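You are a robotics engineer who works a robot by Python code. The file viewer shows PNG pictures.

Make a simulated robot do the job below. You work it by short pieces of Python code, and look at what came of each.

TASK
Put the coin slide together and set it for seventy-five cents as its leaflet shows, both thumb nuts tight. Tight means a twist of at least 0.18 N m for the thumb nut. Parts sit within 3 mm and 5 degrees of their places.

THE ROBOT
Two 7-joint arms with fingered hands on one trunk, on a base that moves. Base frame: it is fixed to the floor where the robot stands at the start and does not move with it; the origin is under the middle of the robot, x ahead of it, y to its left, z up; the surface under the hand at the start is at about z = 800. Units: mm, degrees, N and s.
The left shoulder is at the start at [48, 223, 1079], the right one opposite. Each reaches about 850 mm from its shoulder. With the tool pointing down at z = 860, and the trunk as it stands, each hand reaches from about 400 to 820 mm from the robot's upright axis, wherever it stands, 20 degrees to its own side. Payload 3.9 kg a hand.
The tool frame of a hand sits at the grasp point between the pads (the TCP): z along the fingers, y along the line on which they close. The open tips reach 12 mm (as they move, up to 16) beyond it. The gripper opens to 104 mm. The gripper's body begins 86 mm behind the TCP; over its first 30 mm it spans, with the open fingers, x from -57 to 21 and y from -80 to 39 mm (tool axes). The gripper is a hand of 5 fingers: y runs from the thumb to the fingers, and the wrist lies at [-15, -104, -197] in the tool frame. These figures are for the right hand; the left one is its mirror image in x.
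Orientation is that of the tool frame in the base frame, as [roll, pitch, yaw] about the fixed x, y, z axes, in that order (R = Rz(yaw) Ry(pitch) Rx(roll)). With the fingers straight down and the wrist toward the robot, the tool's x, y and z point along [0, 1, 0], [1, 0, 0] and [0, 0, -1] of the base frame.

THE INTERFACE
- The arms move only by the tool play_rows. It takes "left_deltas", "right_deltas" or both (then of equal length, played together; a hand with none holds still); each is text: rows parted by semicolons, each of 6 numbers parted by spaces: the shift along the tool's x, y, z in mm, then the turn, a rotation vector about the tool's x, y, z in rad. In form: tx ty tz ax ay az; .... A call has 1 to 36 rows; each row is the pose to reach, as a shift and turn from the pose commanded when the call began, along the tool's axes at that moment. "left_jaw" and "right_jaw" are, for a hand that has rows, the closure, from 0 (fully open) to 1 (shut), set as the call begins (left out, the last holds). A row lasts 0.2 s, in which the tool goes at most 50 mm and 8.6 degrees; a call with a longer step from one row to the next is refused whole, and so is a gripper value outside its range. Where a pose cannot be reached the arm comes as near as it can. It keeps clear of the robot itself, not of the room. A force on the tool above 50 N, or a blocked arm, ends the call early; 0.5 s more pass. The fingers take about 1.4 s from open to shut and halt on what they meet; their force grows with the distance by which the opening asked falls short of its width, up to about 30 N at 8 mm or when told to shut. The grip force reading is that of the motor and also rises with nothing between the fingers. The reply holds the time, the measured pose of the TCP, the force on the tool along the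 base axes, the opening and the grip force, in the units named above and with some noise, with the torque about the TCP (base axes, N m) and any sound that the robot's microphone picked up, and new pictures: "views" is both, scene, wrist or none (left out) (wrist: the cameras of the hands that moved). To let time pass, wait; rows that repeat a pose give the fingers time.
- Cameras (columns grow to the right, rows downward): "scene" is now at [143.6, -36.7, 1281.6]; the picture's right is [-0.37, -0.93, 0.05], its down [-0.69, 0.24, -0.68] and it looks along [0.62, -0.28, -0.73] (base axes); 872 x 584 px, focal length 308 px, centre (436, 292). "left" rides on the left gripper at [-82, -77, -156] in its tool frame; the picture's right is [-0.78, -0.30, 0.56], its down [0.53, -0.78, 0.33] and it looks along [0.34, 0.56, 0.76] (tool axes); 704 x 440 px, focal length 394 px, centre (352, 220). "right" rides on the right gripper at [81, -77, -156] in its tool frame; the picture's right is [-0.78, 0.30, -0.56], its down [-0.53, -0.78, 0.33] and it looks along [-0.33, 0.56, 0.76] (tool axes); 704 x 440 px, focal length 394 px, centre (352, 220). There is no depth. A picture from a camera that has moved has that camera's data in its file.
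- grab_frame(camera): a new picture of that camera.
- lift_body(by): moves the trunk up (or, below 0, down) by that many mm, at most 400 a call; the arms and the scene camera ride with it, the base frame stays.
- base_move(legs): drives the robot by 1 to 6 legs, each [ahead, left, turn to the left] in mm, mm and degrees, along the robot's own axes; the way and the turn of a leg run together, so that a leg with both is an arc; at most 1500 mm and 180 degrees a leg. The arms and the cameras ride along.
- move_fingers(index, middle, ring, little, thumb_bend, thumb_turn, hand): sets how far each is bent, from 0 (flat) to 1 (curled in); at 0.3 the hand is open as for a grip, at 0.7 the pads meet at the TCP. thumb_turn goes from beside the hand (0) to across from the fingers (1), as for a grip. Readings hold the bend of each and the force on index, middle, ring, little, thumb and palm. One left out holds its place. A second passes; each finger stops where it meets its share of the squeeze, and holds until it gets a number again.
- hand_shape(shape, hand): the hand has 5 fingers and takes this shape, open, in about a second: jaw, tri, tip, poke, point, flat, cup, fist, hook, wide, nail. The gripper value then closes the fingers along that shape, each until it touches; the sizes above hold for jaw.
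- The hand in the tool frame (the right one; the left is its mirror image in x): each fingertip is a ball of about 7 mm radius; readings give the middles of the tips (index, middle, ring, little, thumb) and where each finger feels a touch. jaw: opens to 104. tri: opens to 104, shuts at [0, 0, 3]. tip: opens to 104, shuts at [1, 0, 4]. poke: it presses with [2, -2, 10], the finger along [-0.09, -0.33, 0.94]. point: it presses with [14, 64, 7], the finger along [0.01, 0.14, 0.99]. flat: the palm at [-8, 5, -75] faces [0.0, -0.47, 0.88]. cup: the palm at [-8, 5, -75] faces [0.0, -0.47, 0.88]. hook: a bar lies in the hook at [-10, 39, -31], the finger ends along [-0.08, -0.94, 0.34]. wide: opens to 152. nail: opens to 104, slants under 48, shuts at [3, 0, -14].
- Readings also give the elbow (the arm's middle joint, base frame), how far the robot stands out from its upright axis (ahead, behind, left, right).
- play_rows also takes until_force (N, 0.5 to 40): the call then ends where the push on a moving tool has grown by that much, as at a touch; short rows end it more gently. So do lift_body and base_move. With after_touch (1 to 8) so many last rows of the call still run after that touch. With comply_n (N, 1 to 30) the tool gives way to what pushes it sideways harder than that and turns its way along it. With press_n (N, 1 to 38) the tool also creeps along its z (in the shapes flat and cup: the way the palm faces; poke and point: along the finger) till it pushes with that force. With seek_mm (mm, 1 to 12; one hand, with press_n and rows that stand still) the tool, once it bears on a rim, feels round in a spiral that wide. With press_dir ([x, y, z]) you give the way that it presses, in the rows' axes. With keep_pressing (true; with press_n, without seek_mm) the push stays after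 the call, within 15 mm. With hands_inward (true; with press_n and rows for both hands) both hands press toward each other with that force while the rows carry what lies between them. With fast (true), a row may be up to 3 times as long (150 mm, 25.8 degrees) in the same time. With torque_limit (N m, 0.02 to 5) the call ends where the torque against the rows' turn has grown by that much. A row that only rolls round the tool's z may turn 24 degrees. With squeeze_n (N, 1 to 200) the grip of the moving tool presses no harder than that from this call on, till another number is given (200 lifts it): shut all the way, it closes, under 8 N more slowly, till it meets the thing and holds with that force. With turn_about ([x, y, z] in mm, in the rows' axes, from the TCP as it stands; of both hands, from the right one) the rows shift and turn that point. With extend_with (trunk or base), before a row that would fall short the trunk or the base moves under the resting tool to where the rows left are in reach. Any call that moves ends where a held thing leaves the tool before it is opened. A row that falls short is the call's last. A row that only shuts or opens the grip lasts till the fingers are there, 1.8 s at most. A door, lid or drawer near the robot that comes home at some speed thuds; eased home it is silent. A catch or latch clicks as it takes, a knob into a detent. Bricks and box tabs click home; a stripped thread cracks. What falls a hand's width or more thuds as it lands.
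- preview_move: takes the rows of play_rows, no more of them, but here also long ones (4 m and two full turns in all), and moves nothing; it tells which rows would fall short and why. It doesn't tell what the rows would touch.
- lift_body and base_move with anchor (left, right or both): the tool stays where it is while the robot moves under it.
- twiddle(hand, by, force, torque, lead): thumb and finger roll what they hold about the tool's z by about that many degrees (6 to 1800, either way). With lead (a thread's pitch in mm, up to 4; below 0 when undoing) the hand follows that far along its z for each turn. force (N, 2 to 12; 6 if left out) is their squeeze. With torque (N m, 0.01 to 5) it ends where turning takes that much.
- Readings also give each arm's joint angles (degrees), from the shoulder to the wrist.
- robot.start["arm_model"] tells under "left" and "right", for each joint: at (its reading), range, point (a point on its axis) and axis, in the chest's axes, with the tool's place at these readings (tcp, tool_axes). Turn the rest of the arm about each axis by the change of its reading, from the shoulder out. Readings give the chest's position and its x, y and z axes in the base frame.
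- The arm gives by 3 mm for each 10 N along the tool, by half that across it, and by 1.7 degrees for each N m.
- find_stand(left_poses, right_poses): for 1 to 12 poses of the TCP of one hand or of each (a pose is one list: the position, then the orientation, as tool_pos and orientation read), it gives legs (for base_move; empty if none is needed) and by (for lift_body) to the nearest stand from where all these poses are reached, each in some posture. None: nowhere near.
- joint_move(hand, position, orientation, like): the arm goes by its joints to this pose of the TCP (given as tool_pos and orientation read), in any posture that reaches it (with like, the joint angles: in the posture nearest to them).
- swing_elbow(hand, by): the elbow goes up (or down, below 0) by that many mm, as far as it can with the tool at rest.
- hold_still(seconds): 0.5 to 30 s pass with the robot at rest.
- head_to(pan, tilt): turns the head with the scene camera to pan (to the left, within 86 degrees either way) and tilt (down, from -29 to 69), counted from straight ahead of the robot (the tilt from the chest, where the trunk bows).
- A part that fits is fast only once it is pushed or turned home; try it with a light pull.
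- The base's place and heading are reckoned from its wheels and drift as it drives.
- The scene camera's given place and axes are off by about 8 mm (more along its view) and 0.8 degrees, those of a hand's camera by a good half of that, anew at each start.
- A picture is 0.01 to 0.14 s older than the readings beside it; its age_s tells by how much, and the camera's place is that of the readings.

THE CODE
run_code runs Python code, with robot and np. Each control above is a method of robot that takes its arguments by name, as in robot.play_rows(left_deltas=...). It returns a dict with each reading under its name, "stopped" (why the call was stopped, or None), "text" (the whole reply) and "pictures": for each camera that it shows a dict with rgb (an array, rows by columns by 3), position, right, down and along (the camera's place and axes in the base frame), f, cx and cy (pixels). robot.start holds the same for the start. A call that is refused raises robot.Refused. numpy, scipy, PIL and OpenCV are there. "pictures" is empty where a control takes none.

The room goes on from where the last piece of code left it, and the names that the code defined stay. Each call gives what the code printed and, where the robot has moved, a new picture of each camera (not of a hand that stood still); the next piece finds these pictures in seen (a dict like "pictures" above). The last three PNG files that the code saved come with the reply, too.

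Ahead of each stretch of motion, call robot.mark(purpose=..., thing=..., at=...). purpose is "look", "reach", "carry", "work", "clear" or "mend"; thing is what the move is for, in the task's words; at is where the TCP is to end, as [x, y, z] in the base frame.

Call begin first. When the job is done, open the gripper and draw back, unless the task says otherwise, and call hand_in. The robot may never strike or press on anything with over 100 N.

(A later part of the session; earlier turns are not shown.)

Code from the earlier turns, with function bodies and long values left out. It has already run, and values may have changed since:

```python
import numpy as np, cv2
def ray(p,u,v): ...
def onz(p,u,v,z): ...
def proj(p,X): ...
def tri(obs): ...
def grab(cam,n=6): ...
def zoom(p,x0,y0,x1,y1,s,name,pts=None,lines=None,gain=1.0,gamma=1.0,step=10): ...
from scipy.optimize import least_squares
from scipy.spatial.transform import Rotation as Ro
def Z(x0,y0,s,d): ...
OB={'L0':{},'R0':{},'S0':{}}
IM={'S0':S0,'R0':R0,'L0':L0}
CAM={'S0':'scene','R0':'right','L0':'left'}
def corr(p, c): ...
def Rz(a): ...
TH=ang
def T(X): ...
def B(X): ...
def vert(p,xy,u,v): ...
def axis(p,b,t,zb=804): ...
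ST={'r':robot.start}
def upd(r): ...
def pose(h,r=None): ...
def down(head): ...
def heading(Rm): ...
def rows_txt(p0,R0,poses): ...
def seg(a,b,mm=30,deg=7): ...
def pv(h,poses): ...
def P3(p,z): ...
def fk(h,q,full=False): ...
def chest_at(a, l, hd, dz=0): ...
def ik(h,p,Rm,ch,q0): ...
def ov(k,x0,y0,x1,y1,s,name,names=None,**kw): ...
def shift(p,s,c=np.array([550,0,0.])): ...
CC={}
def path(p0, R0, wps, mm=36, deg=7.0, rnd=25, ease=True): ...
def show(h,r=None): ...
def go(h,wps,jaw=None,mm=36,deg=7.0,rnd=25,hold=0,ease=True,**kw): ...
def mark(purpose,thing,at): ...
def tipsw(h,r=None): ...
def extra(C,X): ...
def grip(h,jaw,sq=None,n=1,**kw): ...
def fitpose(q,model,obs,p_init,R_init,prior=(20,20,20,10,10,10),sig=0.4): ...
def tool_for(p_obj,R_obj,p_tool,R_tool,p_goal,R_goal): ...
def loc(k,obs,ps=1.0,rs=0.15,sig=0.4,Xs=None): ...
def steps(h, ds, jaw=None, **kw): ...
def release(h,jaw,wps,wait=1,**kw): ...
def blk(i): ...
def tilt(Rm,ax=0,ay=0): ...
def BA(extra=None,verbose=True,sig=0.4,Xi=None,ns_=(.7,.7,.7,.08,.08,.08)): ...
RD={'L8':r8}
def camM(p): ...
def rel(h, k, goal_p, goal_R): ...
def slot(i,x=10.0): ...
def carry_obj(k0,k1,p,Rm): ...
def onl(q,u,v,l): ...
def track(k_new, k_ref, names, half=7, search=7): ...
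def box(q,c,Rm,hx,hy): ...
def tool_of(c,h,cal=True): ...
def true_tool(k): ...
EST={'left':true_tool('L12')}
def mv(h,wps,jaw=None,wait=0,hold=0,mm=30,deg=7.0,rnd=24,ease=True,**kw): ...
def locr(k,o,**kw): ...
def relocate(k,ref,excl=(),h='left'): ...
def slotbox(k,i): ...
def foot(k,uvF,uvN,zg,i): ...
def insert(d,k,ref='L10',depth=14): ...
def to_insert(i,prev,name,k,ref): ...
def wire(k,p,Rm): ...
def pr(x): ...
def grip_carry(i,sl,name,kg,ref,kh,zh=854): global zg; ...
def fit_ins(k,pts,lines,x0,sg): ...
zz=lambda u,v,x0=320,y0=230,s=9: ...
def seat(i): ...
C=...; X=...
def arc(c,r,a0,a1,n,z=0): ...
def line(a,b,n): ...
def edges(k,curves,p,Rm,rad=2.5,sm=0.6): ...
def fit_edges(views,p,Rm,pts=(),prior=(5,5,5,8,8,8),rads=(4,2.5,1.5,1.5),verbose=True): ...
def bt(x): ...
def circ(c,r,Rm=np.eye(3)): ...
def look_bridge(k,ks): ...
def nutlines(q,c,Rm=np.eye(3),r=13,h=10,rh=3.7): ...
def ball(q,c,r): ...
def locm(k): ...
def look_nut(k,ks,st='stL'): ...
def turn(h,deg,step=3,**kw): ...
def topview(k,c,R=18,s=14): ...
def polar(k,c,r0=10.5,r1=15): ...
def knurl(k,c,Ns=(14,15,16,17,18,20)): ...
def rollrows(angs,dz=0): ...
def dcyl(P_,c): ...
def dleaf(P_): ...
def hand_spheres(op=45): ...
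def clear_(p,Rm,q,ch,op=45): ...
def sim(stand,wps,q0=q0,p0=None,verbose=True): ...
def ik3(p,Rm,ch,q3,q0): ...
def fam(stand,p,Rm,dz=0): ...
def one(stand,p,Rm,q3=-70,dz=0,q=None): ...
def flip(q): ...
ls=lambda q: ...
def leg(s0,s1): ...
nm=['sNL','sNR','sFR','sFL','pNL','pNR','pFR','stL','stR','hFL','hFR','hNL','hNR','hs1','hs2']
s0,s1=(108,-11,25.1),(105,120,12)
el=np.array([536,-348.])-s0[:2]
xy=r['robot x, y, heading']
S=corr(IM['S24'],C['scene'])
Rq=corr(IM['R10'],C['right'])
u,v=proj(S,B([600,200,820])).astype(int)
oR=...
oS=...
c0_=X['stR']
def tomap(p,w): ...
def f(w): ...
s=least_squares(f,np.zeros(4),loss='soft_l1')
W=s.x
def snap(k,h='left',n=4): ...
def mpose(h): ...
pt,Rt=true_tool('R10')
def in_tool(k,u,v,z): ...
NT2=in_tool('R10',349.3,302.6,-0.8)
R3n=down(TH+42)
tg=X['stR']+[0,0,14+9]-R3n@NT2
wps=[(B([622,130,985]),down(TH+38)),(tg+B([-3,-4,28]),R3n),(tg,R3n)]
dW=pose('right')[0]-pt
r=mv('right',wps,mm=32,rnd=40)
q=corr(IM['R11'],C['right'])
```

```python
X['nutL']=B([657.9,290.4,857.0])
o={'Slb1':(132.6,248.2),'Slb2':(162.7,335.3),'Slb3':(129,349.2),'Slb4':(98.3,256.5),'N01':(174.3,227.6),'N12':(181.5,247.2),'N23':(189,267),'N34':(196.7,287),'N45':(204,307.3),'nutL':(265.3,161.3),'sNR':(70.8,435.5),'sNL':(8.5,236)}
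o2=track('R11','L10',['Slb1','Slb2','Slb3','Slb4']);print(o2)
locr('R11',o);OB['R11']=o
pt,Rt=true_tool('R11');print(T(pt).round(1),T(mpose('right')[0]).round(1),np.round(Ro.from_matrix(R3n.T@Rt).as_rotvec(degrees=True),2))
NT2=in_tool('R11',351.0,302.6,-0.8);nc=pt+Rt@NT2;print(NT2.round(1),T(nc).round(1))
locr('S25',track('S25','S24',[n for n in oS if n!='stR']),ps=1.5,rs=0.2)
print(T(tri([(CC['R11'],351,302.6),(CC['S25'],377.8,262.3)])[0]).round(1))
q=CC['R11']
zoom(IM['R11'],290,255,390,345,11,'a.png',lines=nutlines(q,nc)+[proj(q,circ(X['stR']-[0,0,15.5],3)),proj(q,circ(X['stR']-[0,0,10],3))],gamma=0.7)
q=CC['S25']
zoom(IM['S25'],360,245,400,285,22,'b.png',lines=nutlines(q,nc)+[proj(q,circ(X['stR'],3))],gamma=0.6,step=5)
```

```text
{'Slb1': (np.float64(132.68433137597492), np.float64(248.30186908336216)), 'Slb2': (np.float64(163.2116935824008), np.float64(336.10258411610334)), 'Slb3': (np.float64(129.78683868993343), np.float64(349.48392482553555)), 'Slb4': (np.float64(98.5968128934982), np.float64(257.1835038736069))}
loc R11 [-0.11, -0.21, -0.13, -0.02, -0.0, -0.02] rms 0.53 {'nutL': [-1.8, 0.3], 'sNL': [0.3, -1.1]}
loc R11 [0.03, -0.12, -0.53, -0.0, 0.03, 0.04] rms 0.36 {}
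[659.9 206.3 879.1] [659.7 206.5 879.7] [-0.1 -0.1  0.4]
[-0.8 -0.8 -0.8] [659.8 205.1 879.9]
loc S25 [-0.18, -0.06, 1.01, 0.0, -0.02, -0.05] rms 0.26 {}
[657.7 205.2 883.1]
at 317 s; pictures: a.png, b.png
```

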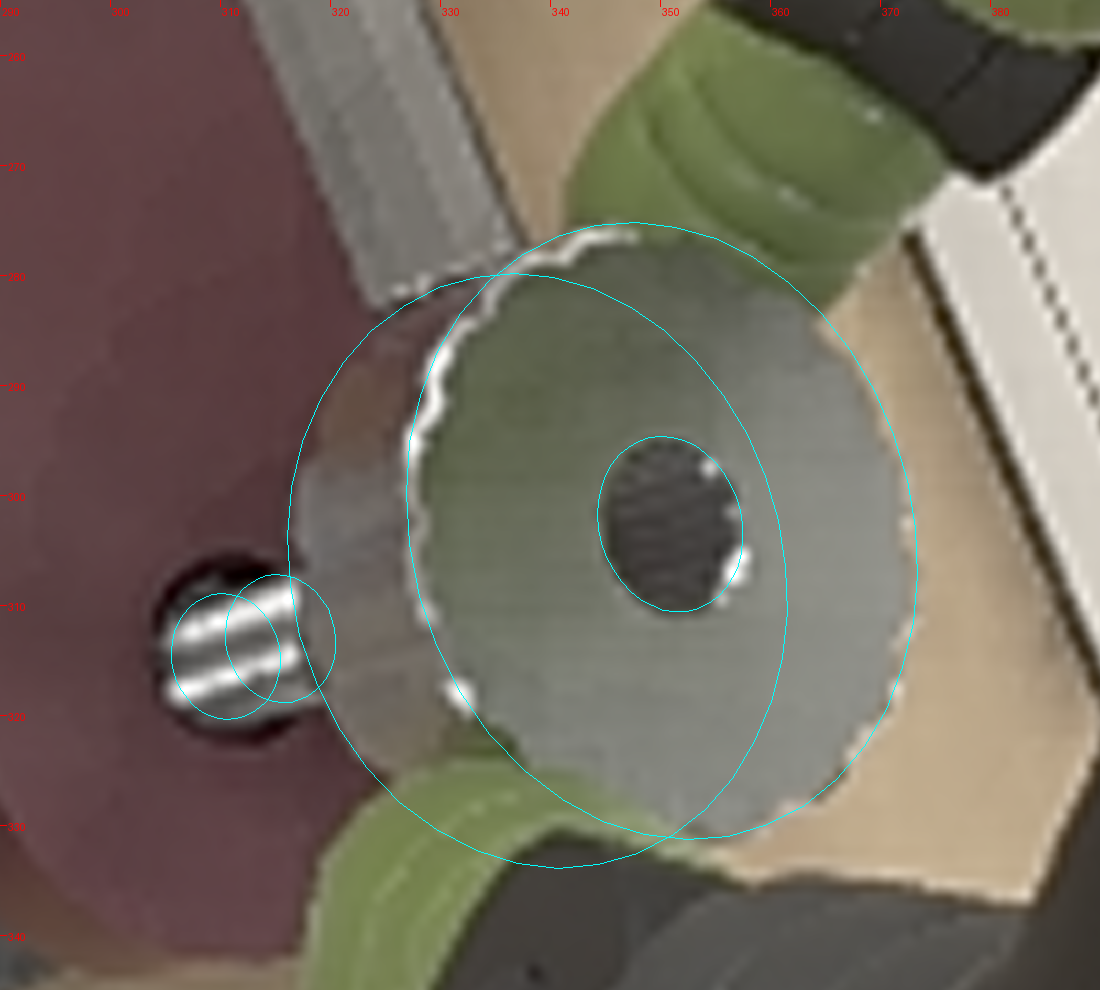

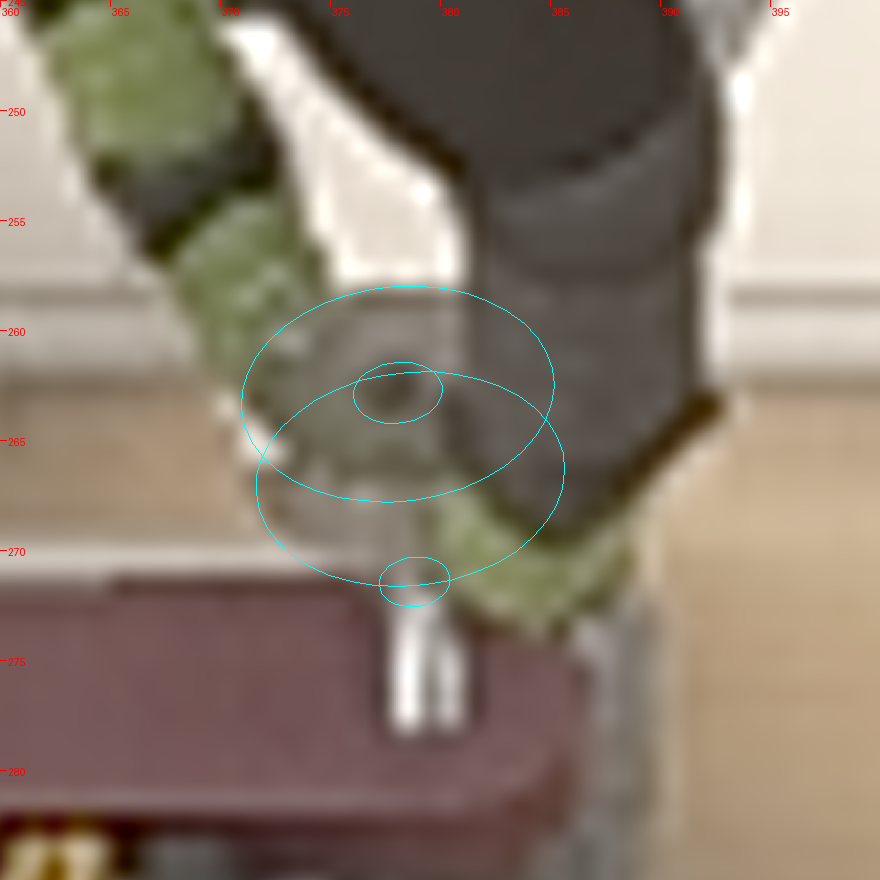

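```python
r=steps('right',[(-1.2,0.7,-1.5),(-1.4,0.8,-3.5)]+[(-1.4,0.8,-z) for z in np.arange(5,23.1,1.5)],until_force=2.0)
def look2(k,ks):
    snap(k,'right',6);snap(ks,'scene',6)
    o=track(k,'R11',[n for n in OB['R11'] if n!='nutL']);locr(k,o);print(list(o))
    pt,Rt=true_tool(k);print('tool',T(pt).round(1),'nut top by grip',T(pt+Rt@NT2).round(1))
    q=CC[k]
    zoom(IM[k],290,245,400,355,9,'a.png',gamma=0.7,pts=[proj(q,X['stR'])])
    zoom(IM[ks],320,250,400,300,12,'b.png',gamma=0.7,step=5)
    return pt,Rt
pt,Rt=look2('R12','S26')
```

```text
t 320.0 stopped stopped in row 10 (right hand): the force on the tool changed by as much as was asked; the commanded pose now lies on the row's line, as far along as the tool got | T [664.1 205.4 868.5] head 41.39 rp [179.9, 0.1] F [0.1 0.4 0.6] Tq [-0.02, -0.01, -0.01] w 16.1 gf 6.1
   ff [5.8, 0.0, 0.0, 0.0, 5.8, 0.1] bend [0.62, 1.0, 1.0, 1.0, 0.61, 1.0] tips [[-0.3, 14.8, 4.8], [-7.9, -2.7, -59.0], [-24.6, -3.5, -65.9], [-36.6, -5.1, -71.3], [0.2, -20.4, 2.8]] q [77.9, 25.6, -66.1, 96.0, -127.4, 75.4, -145.4]
    ['right_touch: [[0.1, 11.2, 5.0], -, -, -, [-0.4, -14.2, 3.0]]', "right joints allow a turn about the tool's z of: [150.0, -20.0]", "stopped in row 10 (right hand): the force on the tool changed by as much as was asked; the commanded pose now lies on the row's line, as far along as the tool got"]
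loc R12 [-1.41, 0.34, -0.26, -0.01, -0.13, -0.03] rms 0.36 {}
['Slb1', 'Slb2', 'Slb3', 'Slb4', 'N01', 'N12', 'N23', 'N34', 'N45']
tool [657.4 207.3 870.5] nut top by grip [657.4 206.2 871.3]
at 320 s; pictures: scene, right, a.png, b.png
```

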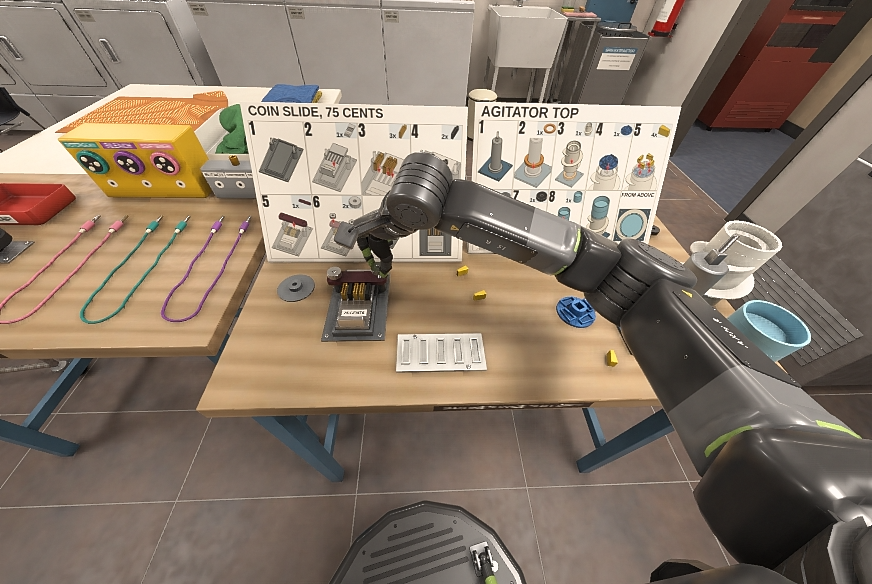

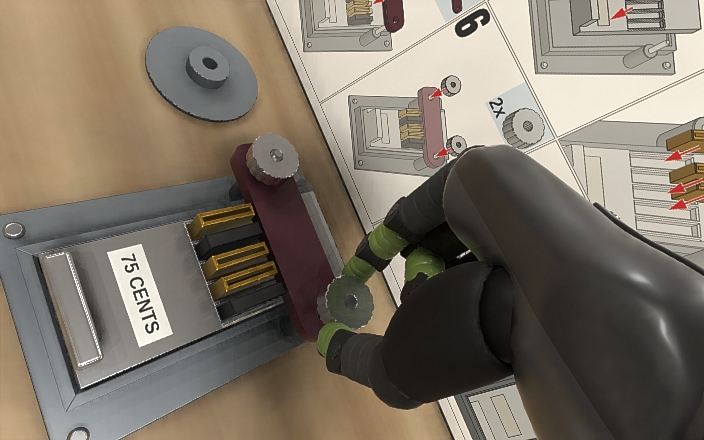

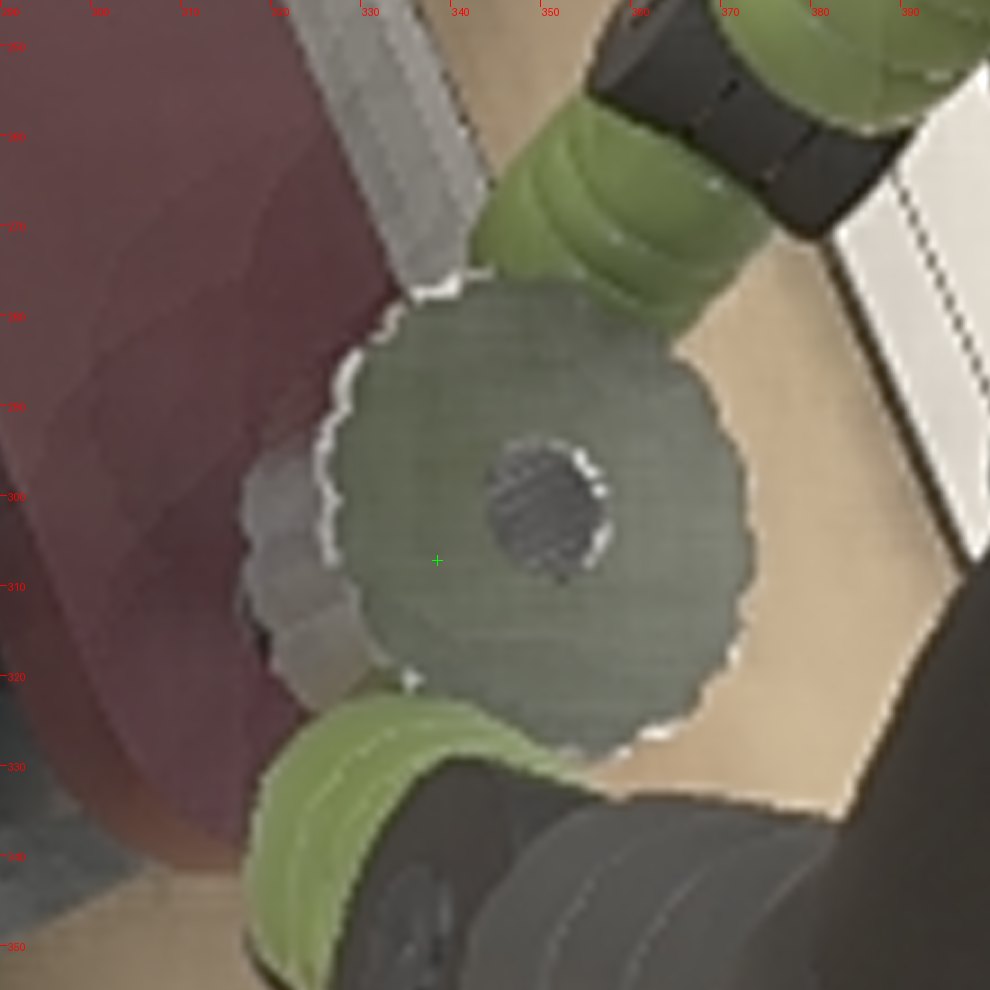

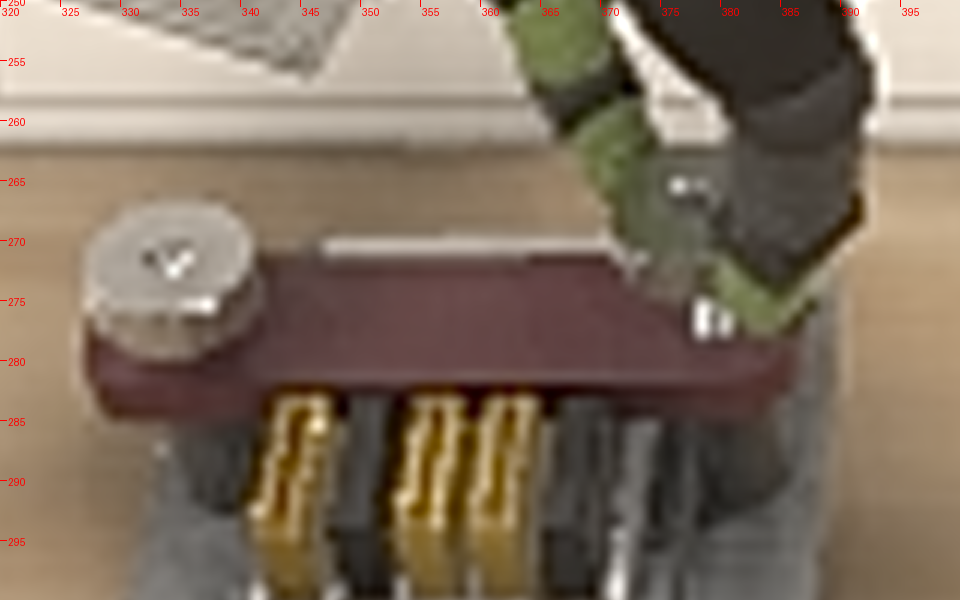

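```python
def arc(r,z,a0,a1,n=30):
    a=np.radians(np.linspace(a0,a1,n));return np.c_[r*np.cos(a),r*np.sin(a),np.full(n,z)]
def fitnut(k,p,top=((-120,20),(80,200)),bot=(120,200),zs=None):
    cv={'t%d'%i:arc(12.8,0,*t) for i,t in enumerate(top)};cv['b']=arc(12.8,-10,*bot,n=20);cv['h']=arc(3.6,0,0,350,20)
    return fit_edges([(k,cv)],p,Rz(TH),prior=(3,3,0.5,15,15,0.01),rads=(3,2.5,2,2)),cv
for k in ('R11','R12'):
    pt,Rt=true_tool(k);(pn,Rn_),cv=fitnut(k,pt+Rt@NT2,top=((-110,10),(80,190)),bot=(125,195))
    print(' bottom centre',T(pn-14*Rn_[:,2]).round(1),'axis',T(Rn_[:,2]).round(3))
zoom(IM['R12'],300,260,390,345,11,'a.png',gamma=0.7,lines=[proj(CC['R12'],pn+c@Rn_.T) for c in cv.values()])
```

```text
R11 {'t0': (-0.0, 0.47, 29), 't1': (0.02, 0.59, 30), 'b': (-0.09, 0.44, 20), 'h': (-0.36, 0.5, 20)}
pose [660.2 204.7 878.7] [-0.17, -1.65, 0.0] sd [0.26, 0.16, 0.47, 0.74, 0.69, 0.01]
 bottom centre [660.6 204.7 864.7] axis [-0.  0.  1.]
R12 {'t0': (0.09, 0.49, 30), 't1': (-0.18, 0.64, 30), 'b': (0.06, 0.33, 20), 'h': (-0.61, 0.56, 20)}
pose [658.6 206.5 869.6] [-4.2, -1.32, 0.05] sd [0.26, 0.16, 0.46, 0.74, 0.7, 0.01]
 bottom centre [659.  205.4 855.6] axis [-0.   0.1  1. ]
at 320 s; pictures: a.png
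```

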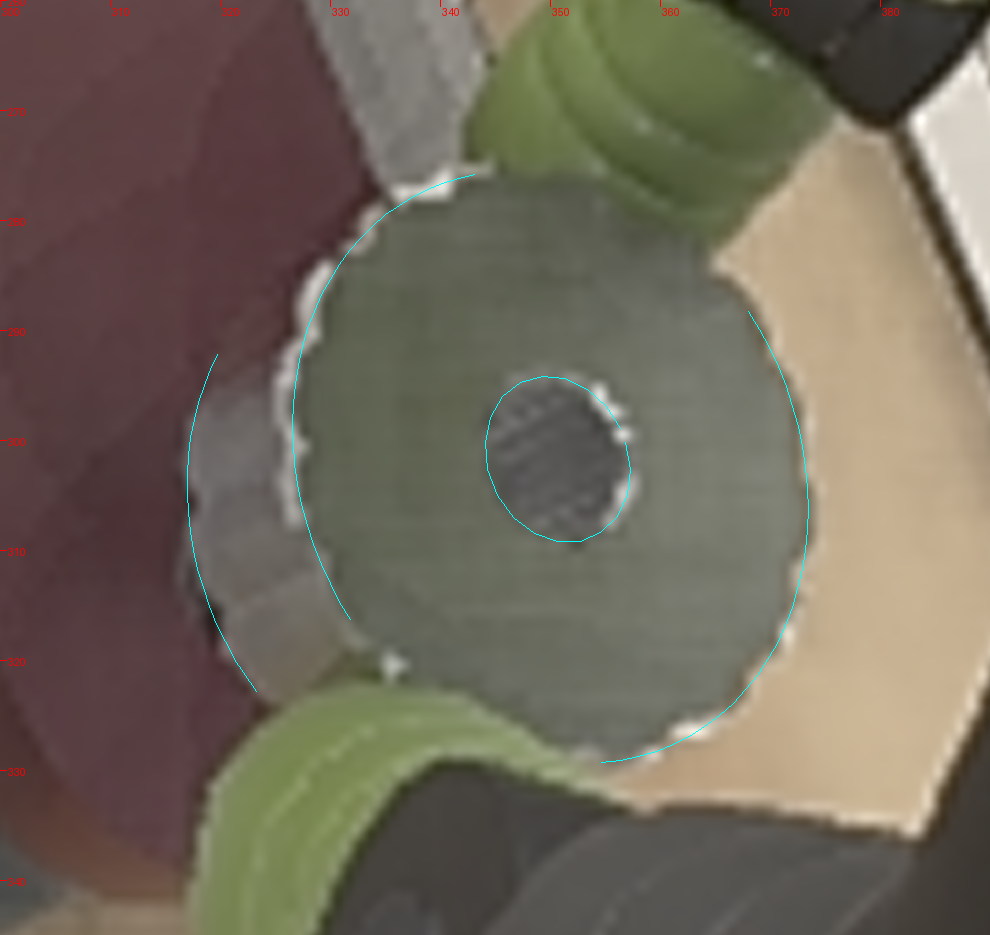

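```python
r=steps('right',[(0.7,-1.1,0),(0.7,-1.1,-1)]+[(0.7,-1.1,-z) for z in np.arange(2.3,12.1,1.3)],until_force=2.5)
pt,Rt=look2('R13','S27')
(pn,Rn_),cv=fitnut('R13',pt+Rt@NT2,top=((-110,10),(80,190)),bot=(125,195))
```

```text
t 322.1 stopped None | T [665.1 203.5 860.6] head 41.39 rp [179.8, 0.1] F [ 0.3 -1.3  1. ] Tq [-0.01, -0.06, 0.03] w 15.8 gf 6.2
   ff [6.1, 0.1, 0.1, 0.0, 6.1, 0.0] bend [0.62, 1.0, 1.0, 1.0, 0.61, 1.0] tips [[0.4, 16.5, 5.5], [-7.9, -2.7, -59.0], [-24.6, -3.5, -65.9], [-36.6, -5.1, -71.3], [0.2, -20.4, 2.8]] q [77.0, 25.9, -66.5, 95.9, -128.1, 74.2, -145.4]
    ['right_touch: [[-0.2, 10.9, 4.7], -, -, -, [-0.6, -13.5, 2.9]]', "right joints allow a turn about the tool's z of: [150.0, -20.0]"]
loc R13 [-0.52, -0.54, -0.2, -0.01, -0.04, 0.07] rms 0.32 {}
['Slb1', 'Slb2', 'Slb3', 'Slb4', 'N01', 'N12', 'N23', 'N34', 'N45']
tool [658.4 206.1 861.2] nut top by grip [658.3 205.  862. ]
R13 {'t0': (0.0, 0.4, 30), 't1': (0.08, 0.68, 30), 'b': (-0.06, 0.31, 20), 'h': (-0.46, 0.44, 20)}
pose [659.5 205.4 860.9] [-2.53, 0.14, -0.0] sd [0.24, 0.15, 0.42, 0.67, 0.73, 0.01]
at 322 s; pictures: scene, right, a.png, b.png
```

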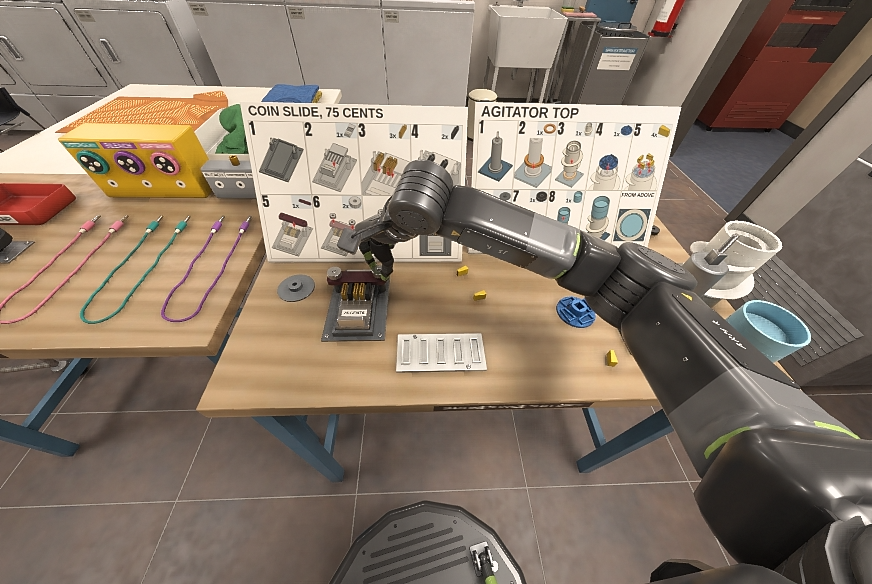

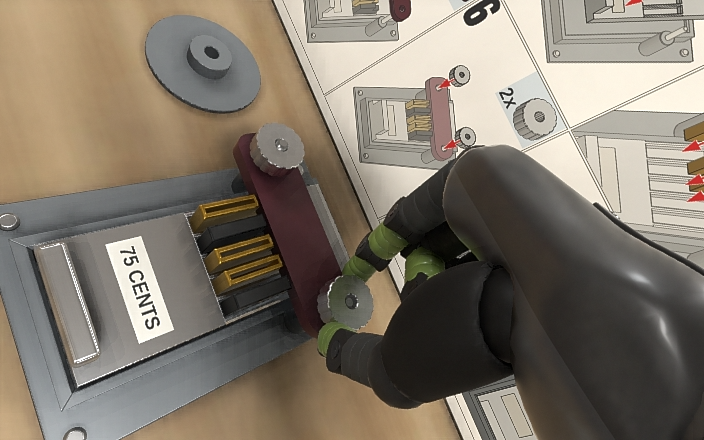

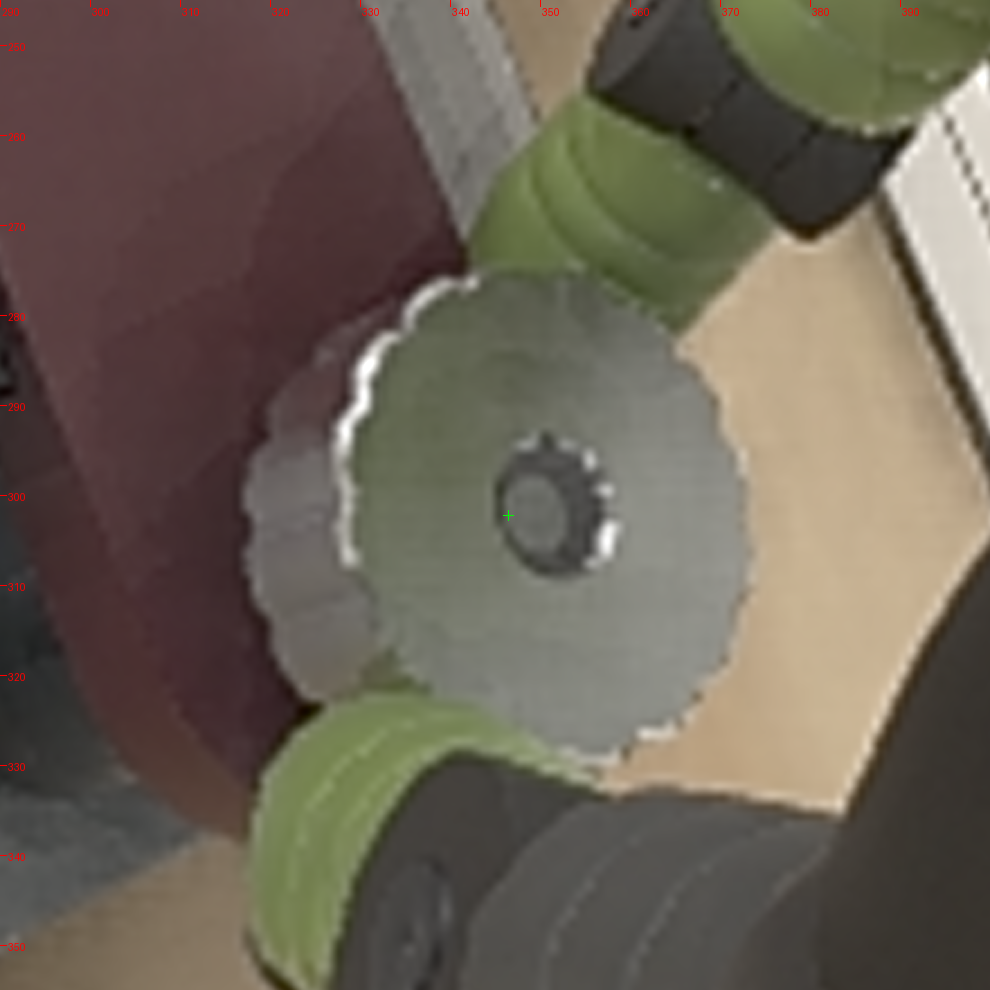

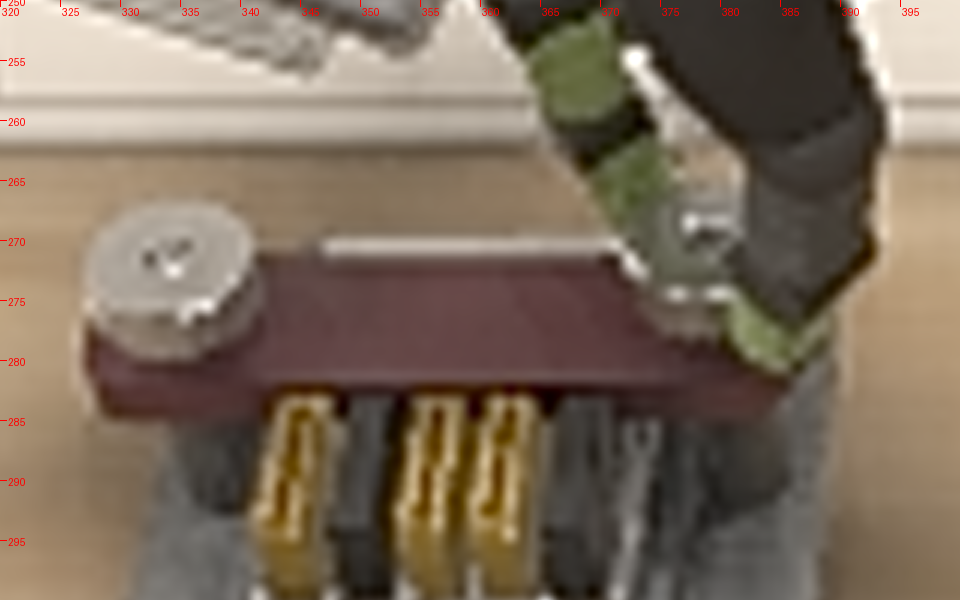

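```python
p,_=pose('right')
mark('work','thumb nut',p-[0,0,4])
r=upd(robot.twiddle(hand='right',by=1260,force=6,torque=0.06,lead=1.2));show('right')
pt,Rt=look2('R14','S28')
```

```text
t 367.8 stopped the twist at the wrist rose to the torque asked for | T [666.1 204.2 856.3] head 41.39 rp [179.8, 0.1] F [0.4 0.3 0.4] Tq [-0.01, -0.02, -0.02] w 25.2 gf 0.1
   ff [0.0, 0.1, 0.1, 0.0, 0.1, 0.0] bend [0.58, 0.96, 0.98, 0.99, 0.58, 1.0] tips [[-0.2, 21.1, 5.0], [-8.0, -3.7, -51.3], [-25.5, -5.2, -59.9], [-37.1, -6.3, -66.7], [-0.4, -23.5, 2.5]] q [76.6, 26.0, -66.8, 95.8, -128.4, 73.8, -145.4]
    ['fingers rolled: 935.0', 'strokes: 23', 'stopped: the twist at the wrist rose to the torque asked for']
loc R14 [-0.75, 0.03, -0.08, -0.01, -0.06, 0.0] rms 0.3 {}
['Slb1', 'Slb2', 'Slb3', 'Slb4', 'N01', 'N12', 'N23', 'N34', 'N45']
tool [658.4 206.1 856.3] nut top by grip [658.3 204.9 857.1]
at 368 s; pictures: scene, right, a.png, b.png
```

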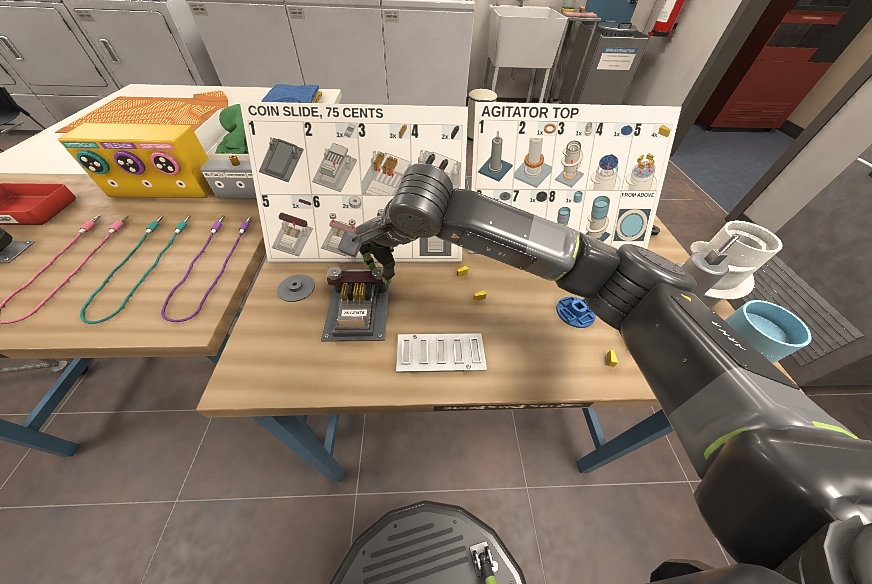

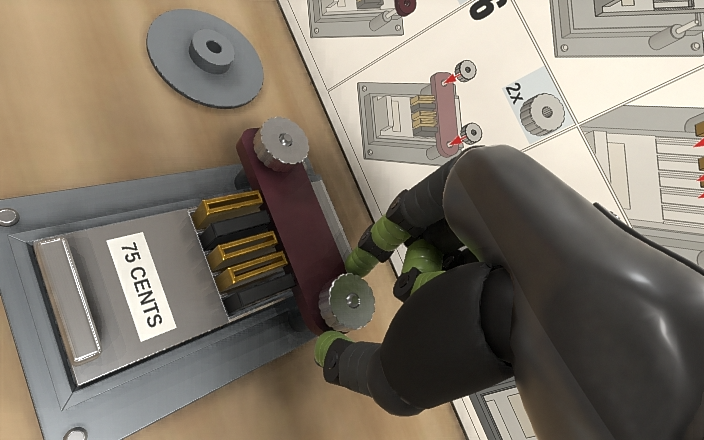

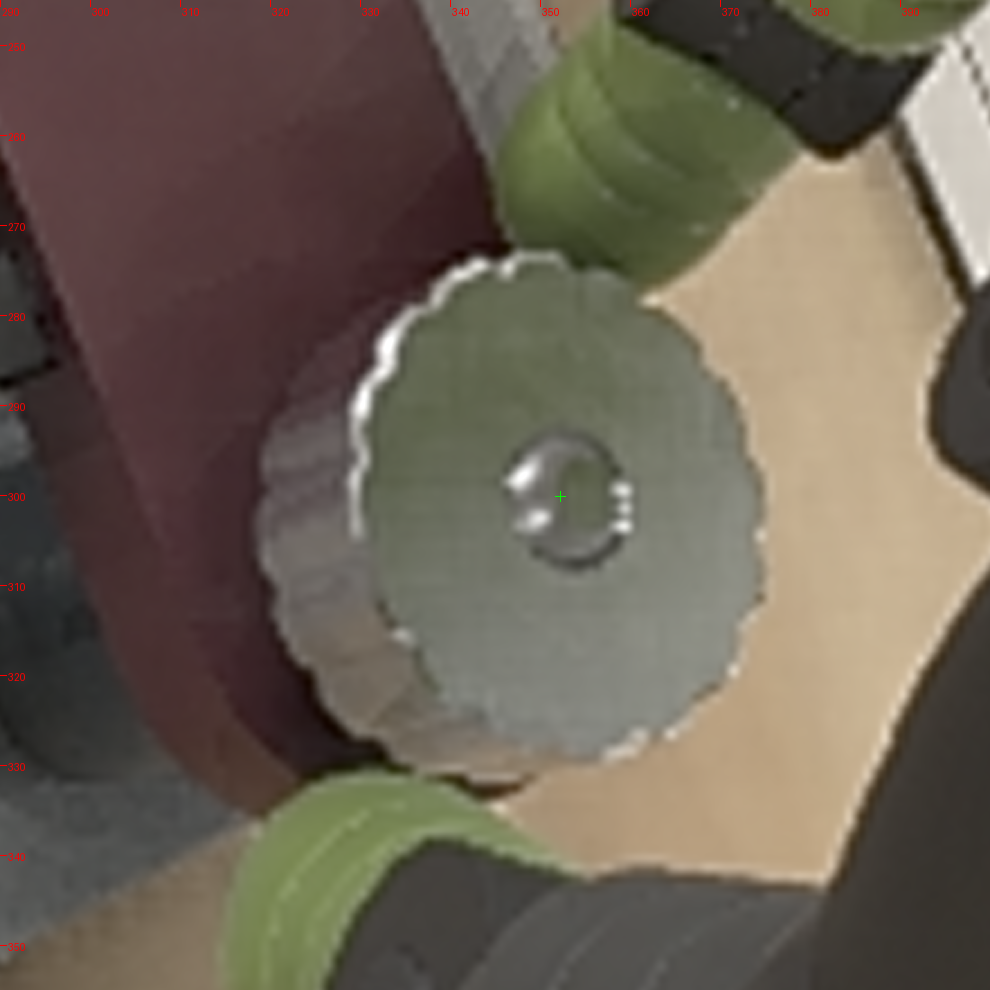

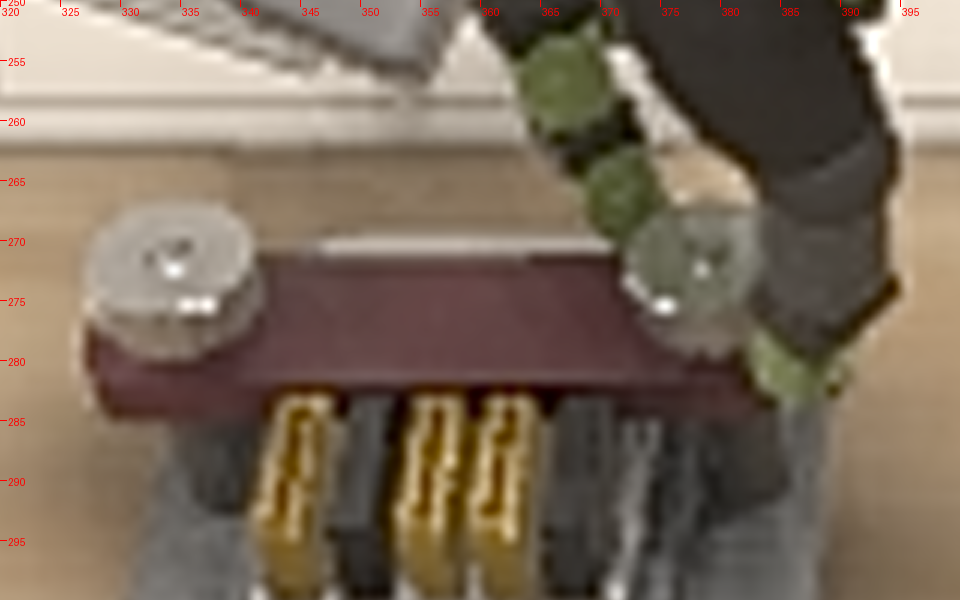

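```python
(pn,Rn_),cv=fitnut('R14',B([659,205.6,857]),top=((-110,10),(80,190)),bot=(125,195))
ntool=in_tool('R14',352.6,300.5,-0.8);print('nut in tool',ntool.round(1))
X['nutR']=pt+Rt@ntool;print(T(X['nutR']).round(1))
p,_=pose('right')
mark('reach','thumb nut',p)
r=steps('right',[(0,0,7,1),(0,0,15,3),(0,0,19,4)])
r=upd(robot.hand_shape(shape='tri',hand='right'));show('right')
pt,Rt=look2('R15','S29')
```

```text
R14 {'t0': (0.06, 0.4, 30), 't1': (0.3, 0.41, 29), 'b': (0.06, 0.28, 20), 'h': (-0.61, 0.86, 20)}
pose [659.6 205.6 857.4] [-2.83, -0.17, 0.0] sd [0.21, 0.13, 0.37, 0.67, 0.72, 0.01]
nut in tool [-1.3  0.5 -0.8]
[659.6 205.5 857.1]
t 368.8 stopped None | T [666.2 202.9 875.2] head 45.49 rp [-179.9, 0.1] F [-0.2  0.   0.2] Tq [-0.02, -0.02, -0.04] w 30.7 gf 0.1
   ff [0.0, 0.0, 0.0, 0.1, 0.1, 0.0] bend [0.58, 0.93, 0.95, 0.96, 0.59, 1.0] tips [[-0.5, 22.8, 3.8], [-8.7, -3.1, -45.9], [-24.8, -6.6, -54.9], [-35.8, -8.5, -61.9], [-0.5, -23.0, 2.6]] q [78.7, 26.2, -65.9, 95.1, -123.9, 74.0, -150.5]
    ["right joints allow a turn about the tool's z of: [150.0, -10.0]"]
t 369.7 stopped None | T [666.  203.  875.1] head 45.49 rp [-179.9, 0.1] F [-0.8  0.8  0.6] Tq [0.0, -0.01, 0.03] w 96.6 gf 0.0
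   ff [0.0, 0.1, 0.0, 0.0, 0.0, 0.1] bend [0.32, 0.34, 0.95, 0.96, 0.34, 0.97] tips [[8.2, 56.0, 4.8], [-8.5, 54.1, 5.3], [-24.8, -6.6, -54.9], [-35.8, -8.5, -61.9], [0.6, -57.1, 3.2]] q [78.7, 26.2, -65.9, 95.1, -123.9, 74.0, -150.5]
loc R15 [-1.13, -0.5, -0.07, 0.0, -0.02, 0.2] rms 0.33 {}
['Slb1', 'Slb2', 'Slb3', 'Slb4', 'N01', 'N12', 'N23', 'N34', 'N45', 'sNL']
tool [658.4 206.1 875.5] nut top by grip [658.4 205.  876.3]
at 370 s; pictures: scene, right, a.png, b.png
```

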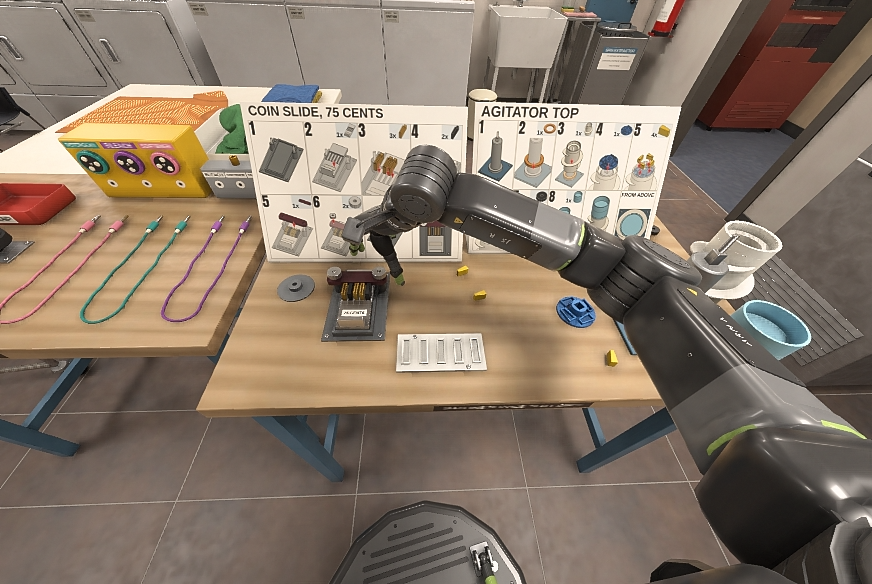

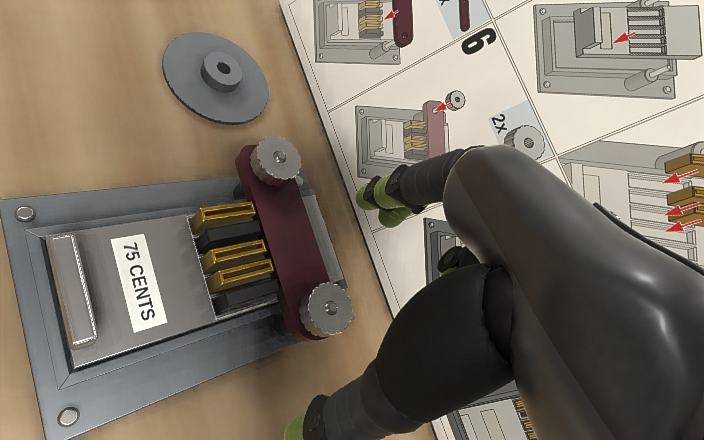

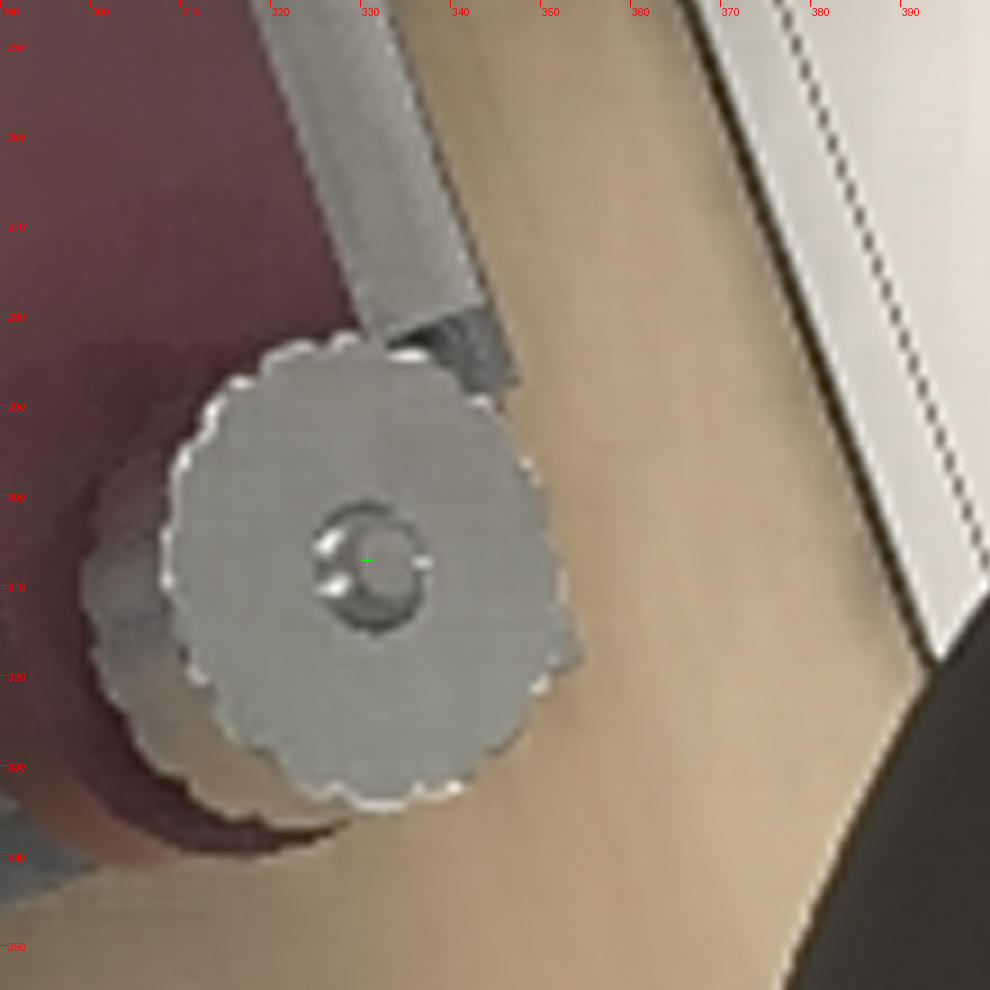

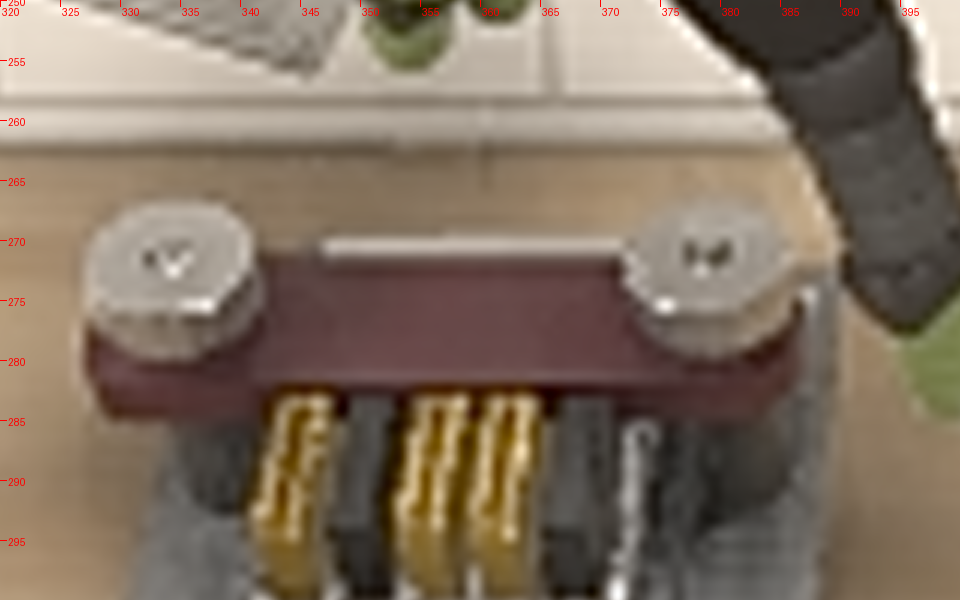

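```python
nR=onz(CC['R15'],331.0,308.0,857.1);print(T(nR).round(1))
R4n=down(TH+46)
EST['right']=(pt,mpose('right')[1])
g3=nR-R4n@np.array([-0.6,0.4,0]);g3[2]=855.3
r=mv('right',[(g3,R4n)],jaw=0.6,wait=2,mm=9,hold=1)
pt,Rt=look2('R16','S30')
q=CC['R16']
tp=pt+(np.array(r['right_fingertips'])+[-0.56,1.05,-1.0])@Rt.T
zoom(IM['R16'],290,220,410,390,7,'a.png',lines=[ball(q,tp[0],7),ball(q,tp[1],7),ball(q,tp[4],7.5)]+nutlines(q,nR),gamma=0.8)
print(T(tp).round(1))
```

```text
[659.2 205.4 857.1]
t 372.9 stopped None | T [663.7 203.7 855.6] head 45.89 rp [179.7, -0.2] F [-0.4  0.1  2.7] Tq [0.07, -0.03, -0.04] w 42.0 gf 0.0
   ff [2.0, 0.0, 0.0, 0.1, 0.0, 0.0] bend [0.54, 0.54, 0.95, 0.96, 0.54, 1.0] tips [[8.6, 28.2, 4.3], [-9.2, 28.6, 3.8], [-24.8, -6.6, -54.9], [-36.0, -8.8, -61.9], [-0.3, -28.7, 3.3]] q [76.6, 26.8, -66.7, 95.0, -125.2, 71.2, -150.9]
    ['right_touch: [[12.7, 28.9, 12.2], -, -, -, -]', "right joints allow a turn about the tool's z of: [150.0, -10.0]"]
loc R16 [-0.77, -0.41, 0.11, 0.02, 0.02, 0.14] rms 0.38 {}
['Slb1', 'Slb2', 'Slb3', 'Slb4', 'N01', 'N12', 'N23', 'N34', 'N45', 'sNL']
tool [658.5 205.6 855.3] nut top by grip [658.5 204.4 856.1]
[[673.  232.2 852.3]
 [686.1 220.2 852.7]
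 [672.7 183.5 911.1]
 [679.3 174.1 918. ]
 [640.  185.  852.8]]
at 373 s; pictures: scene, right, b.png, a.png
```

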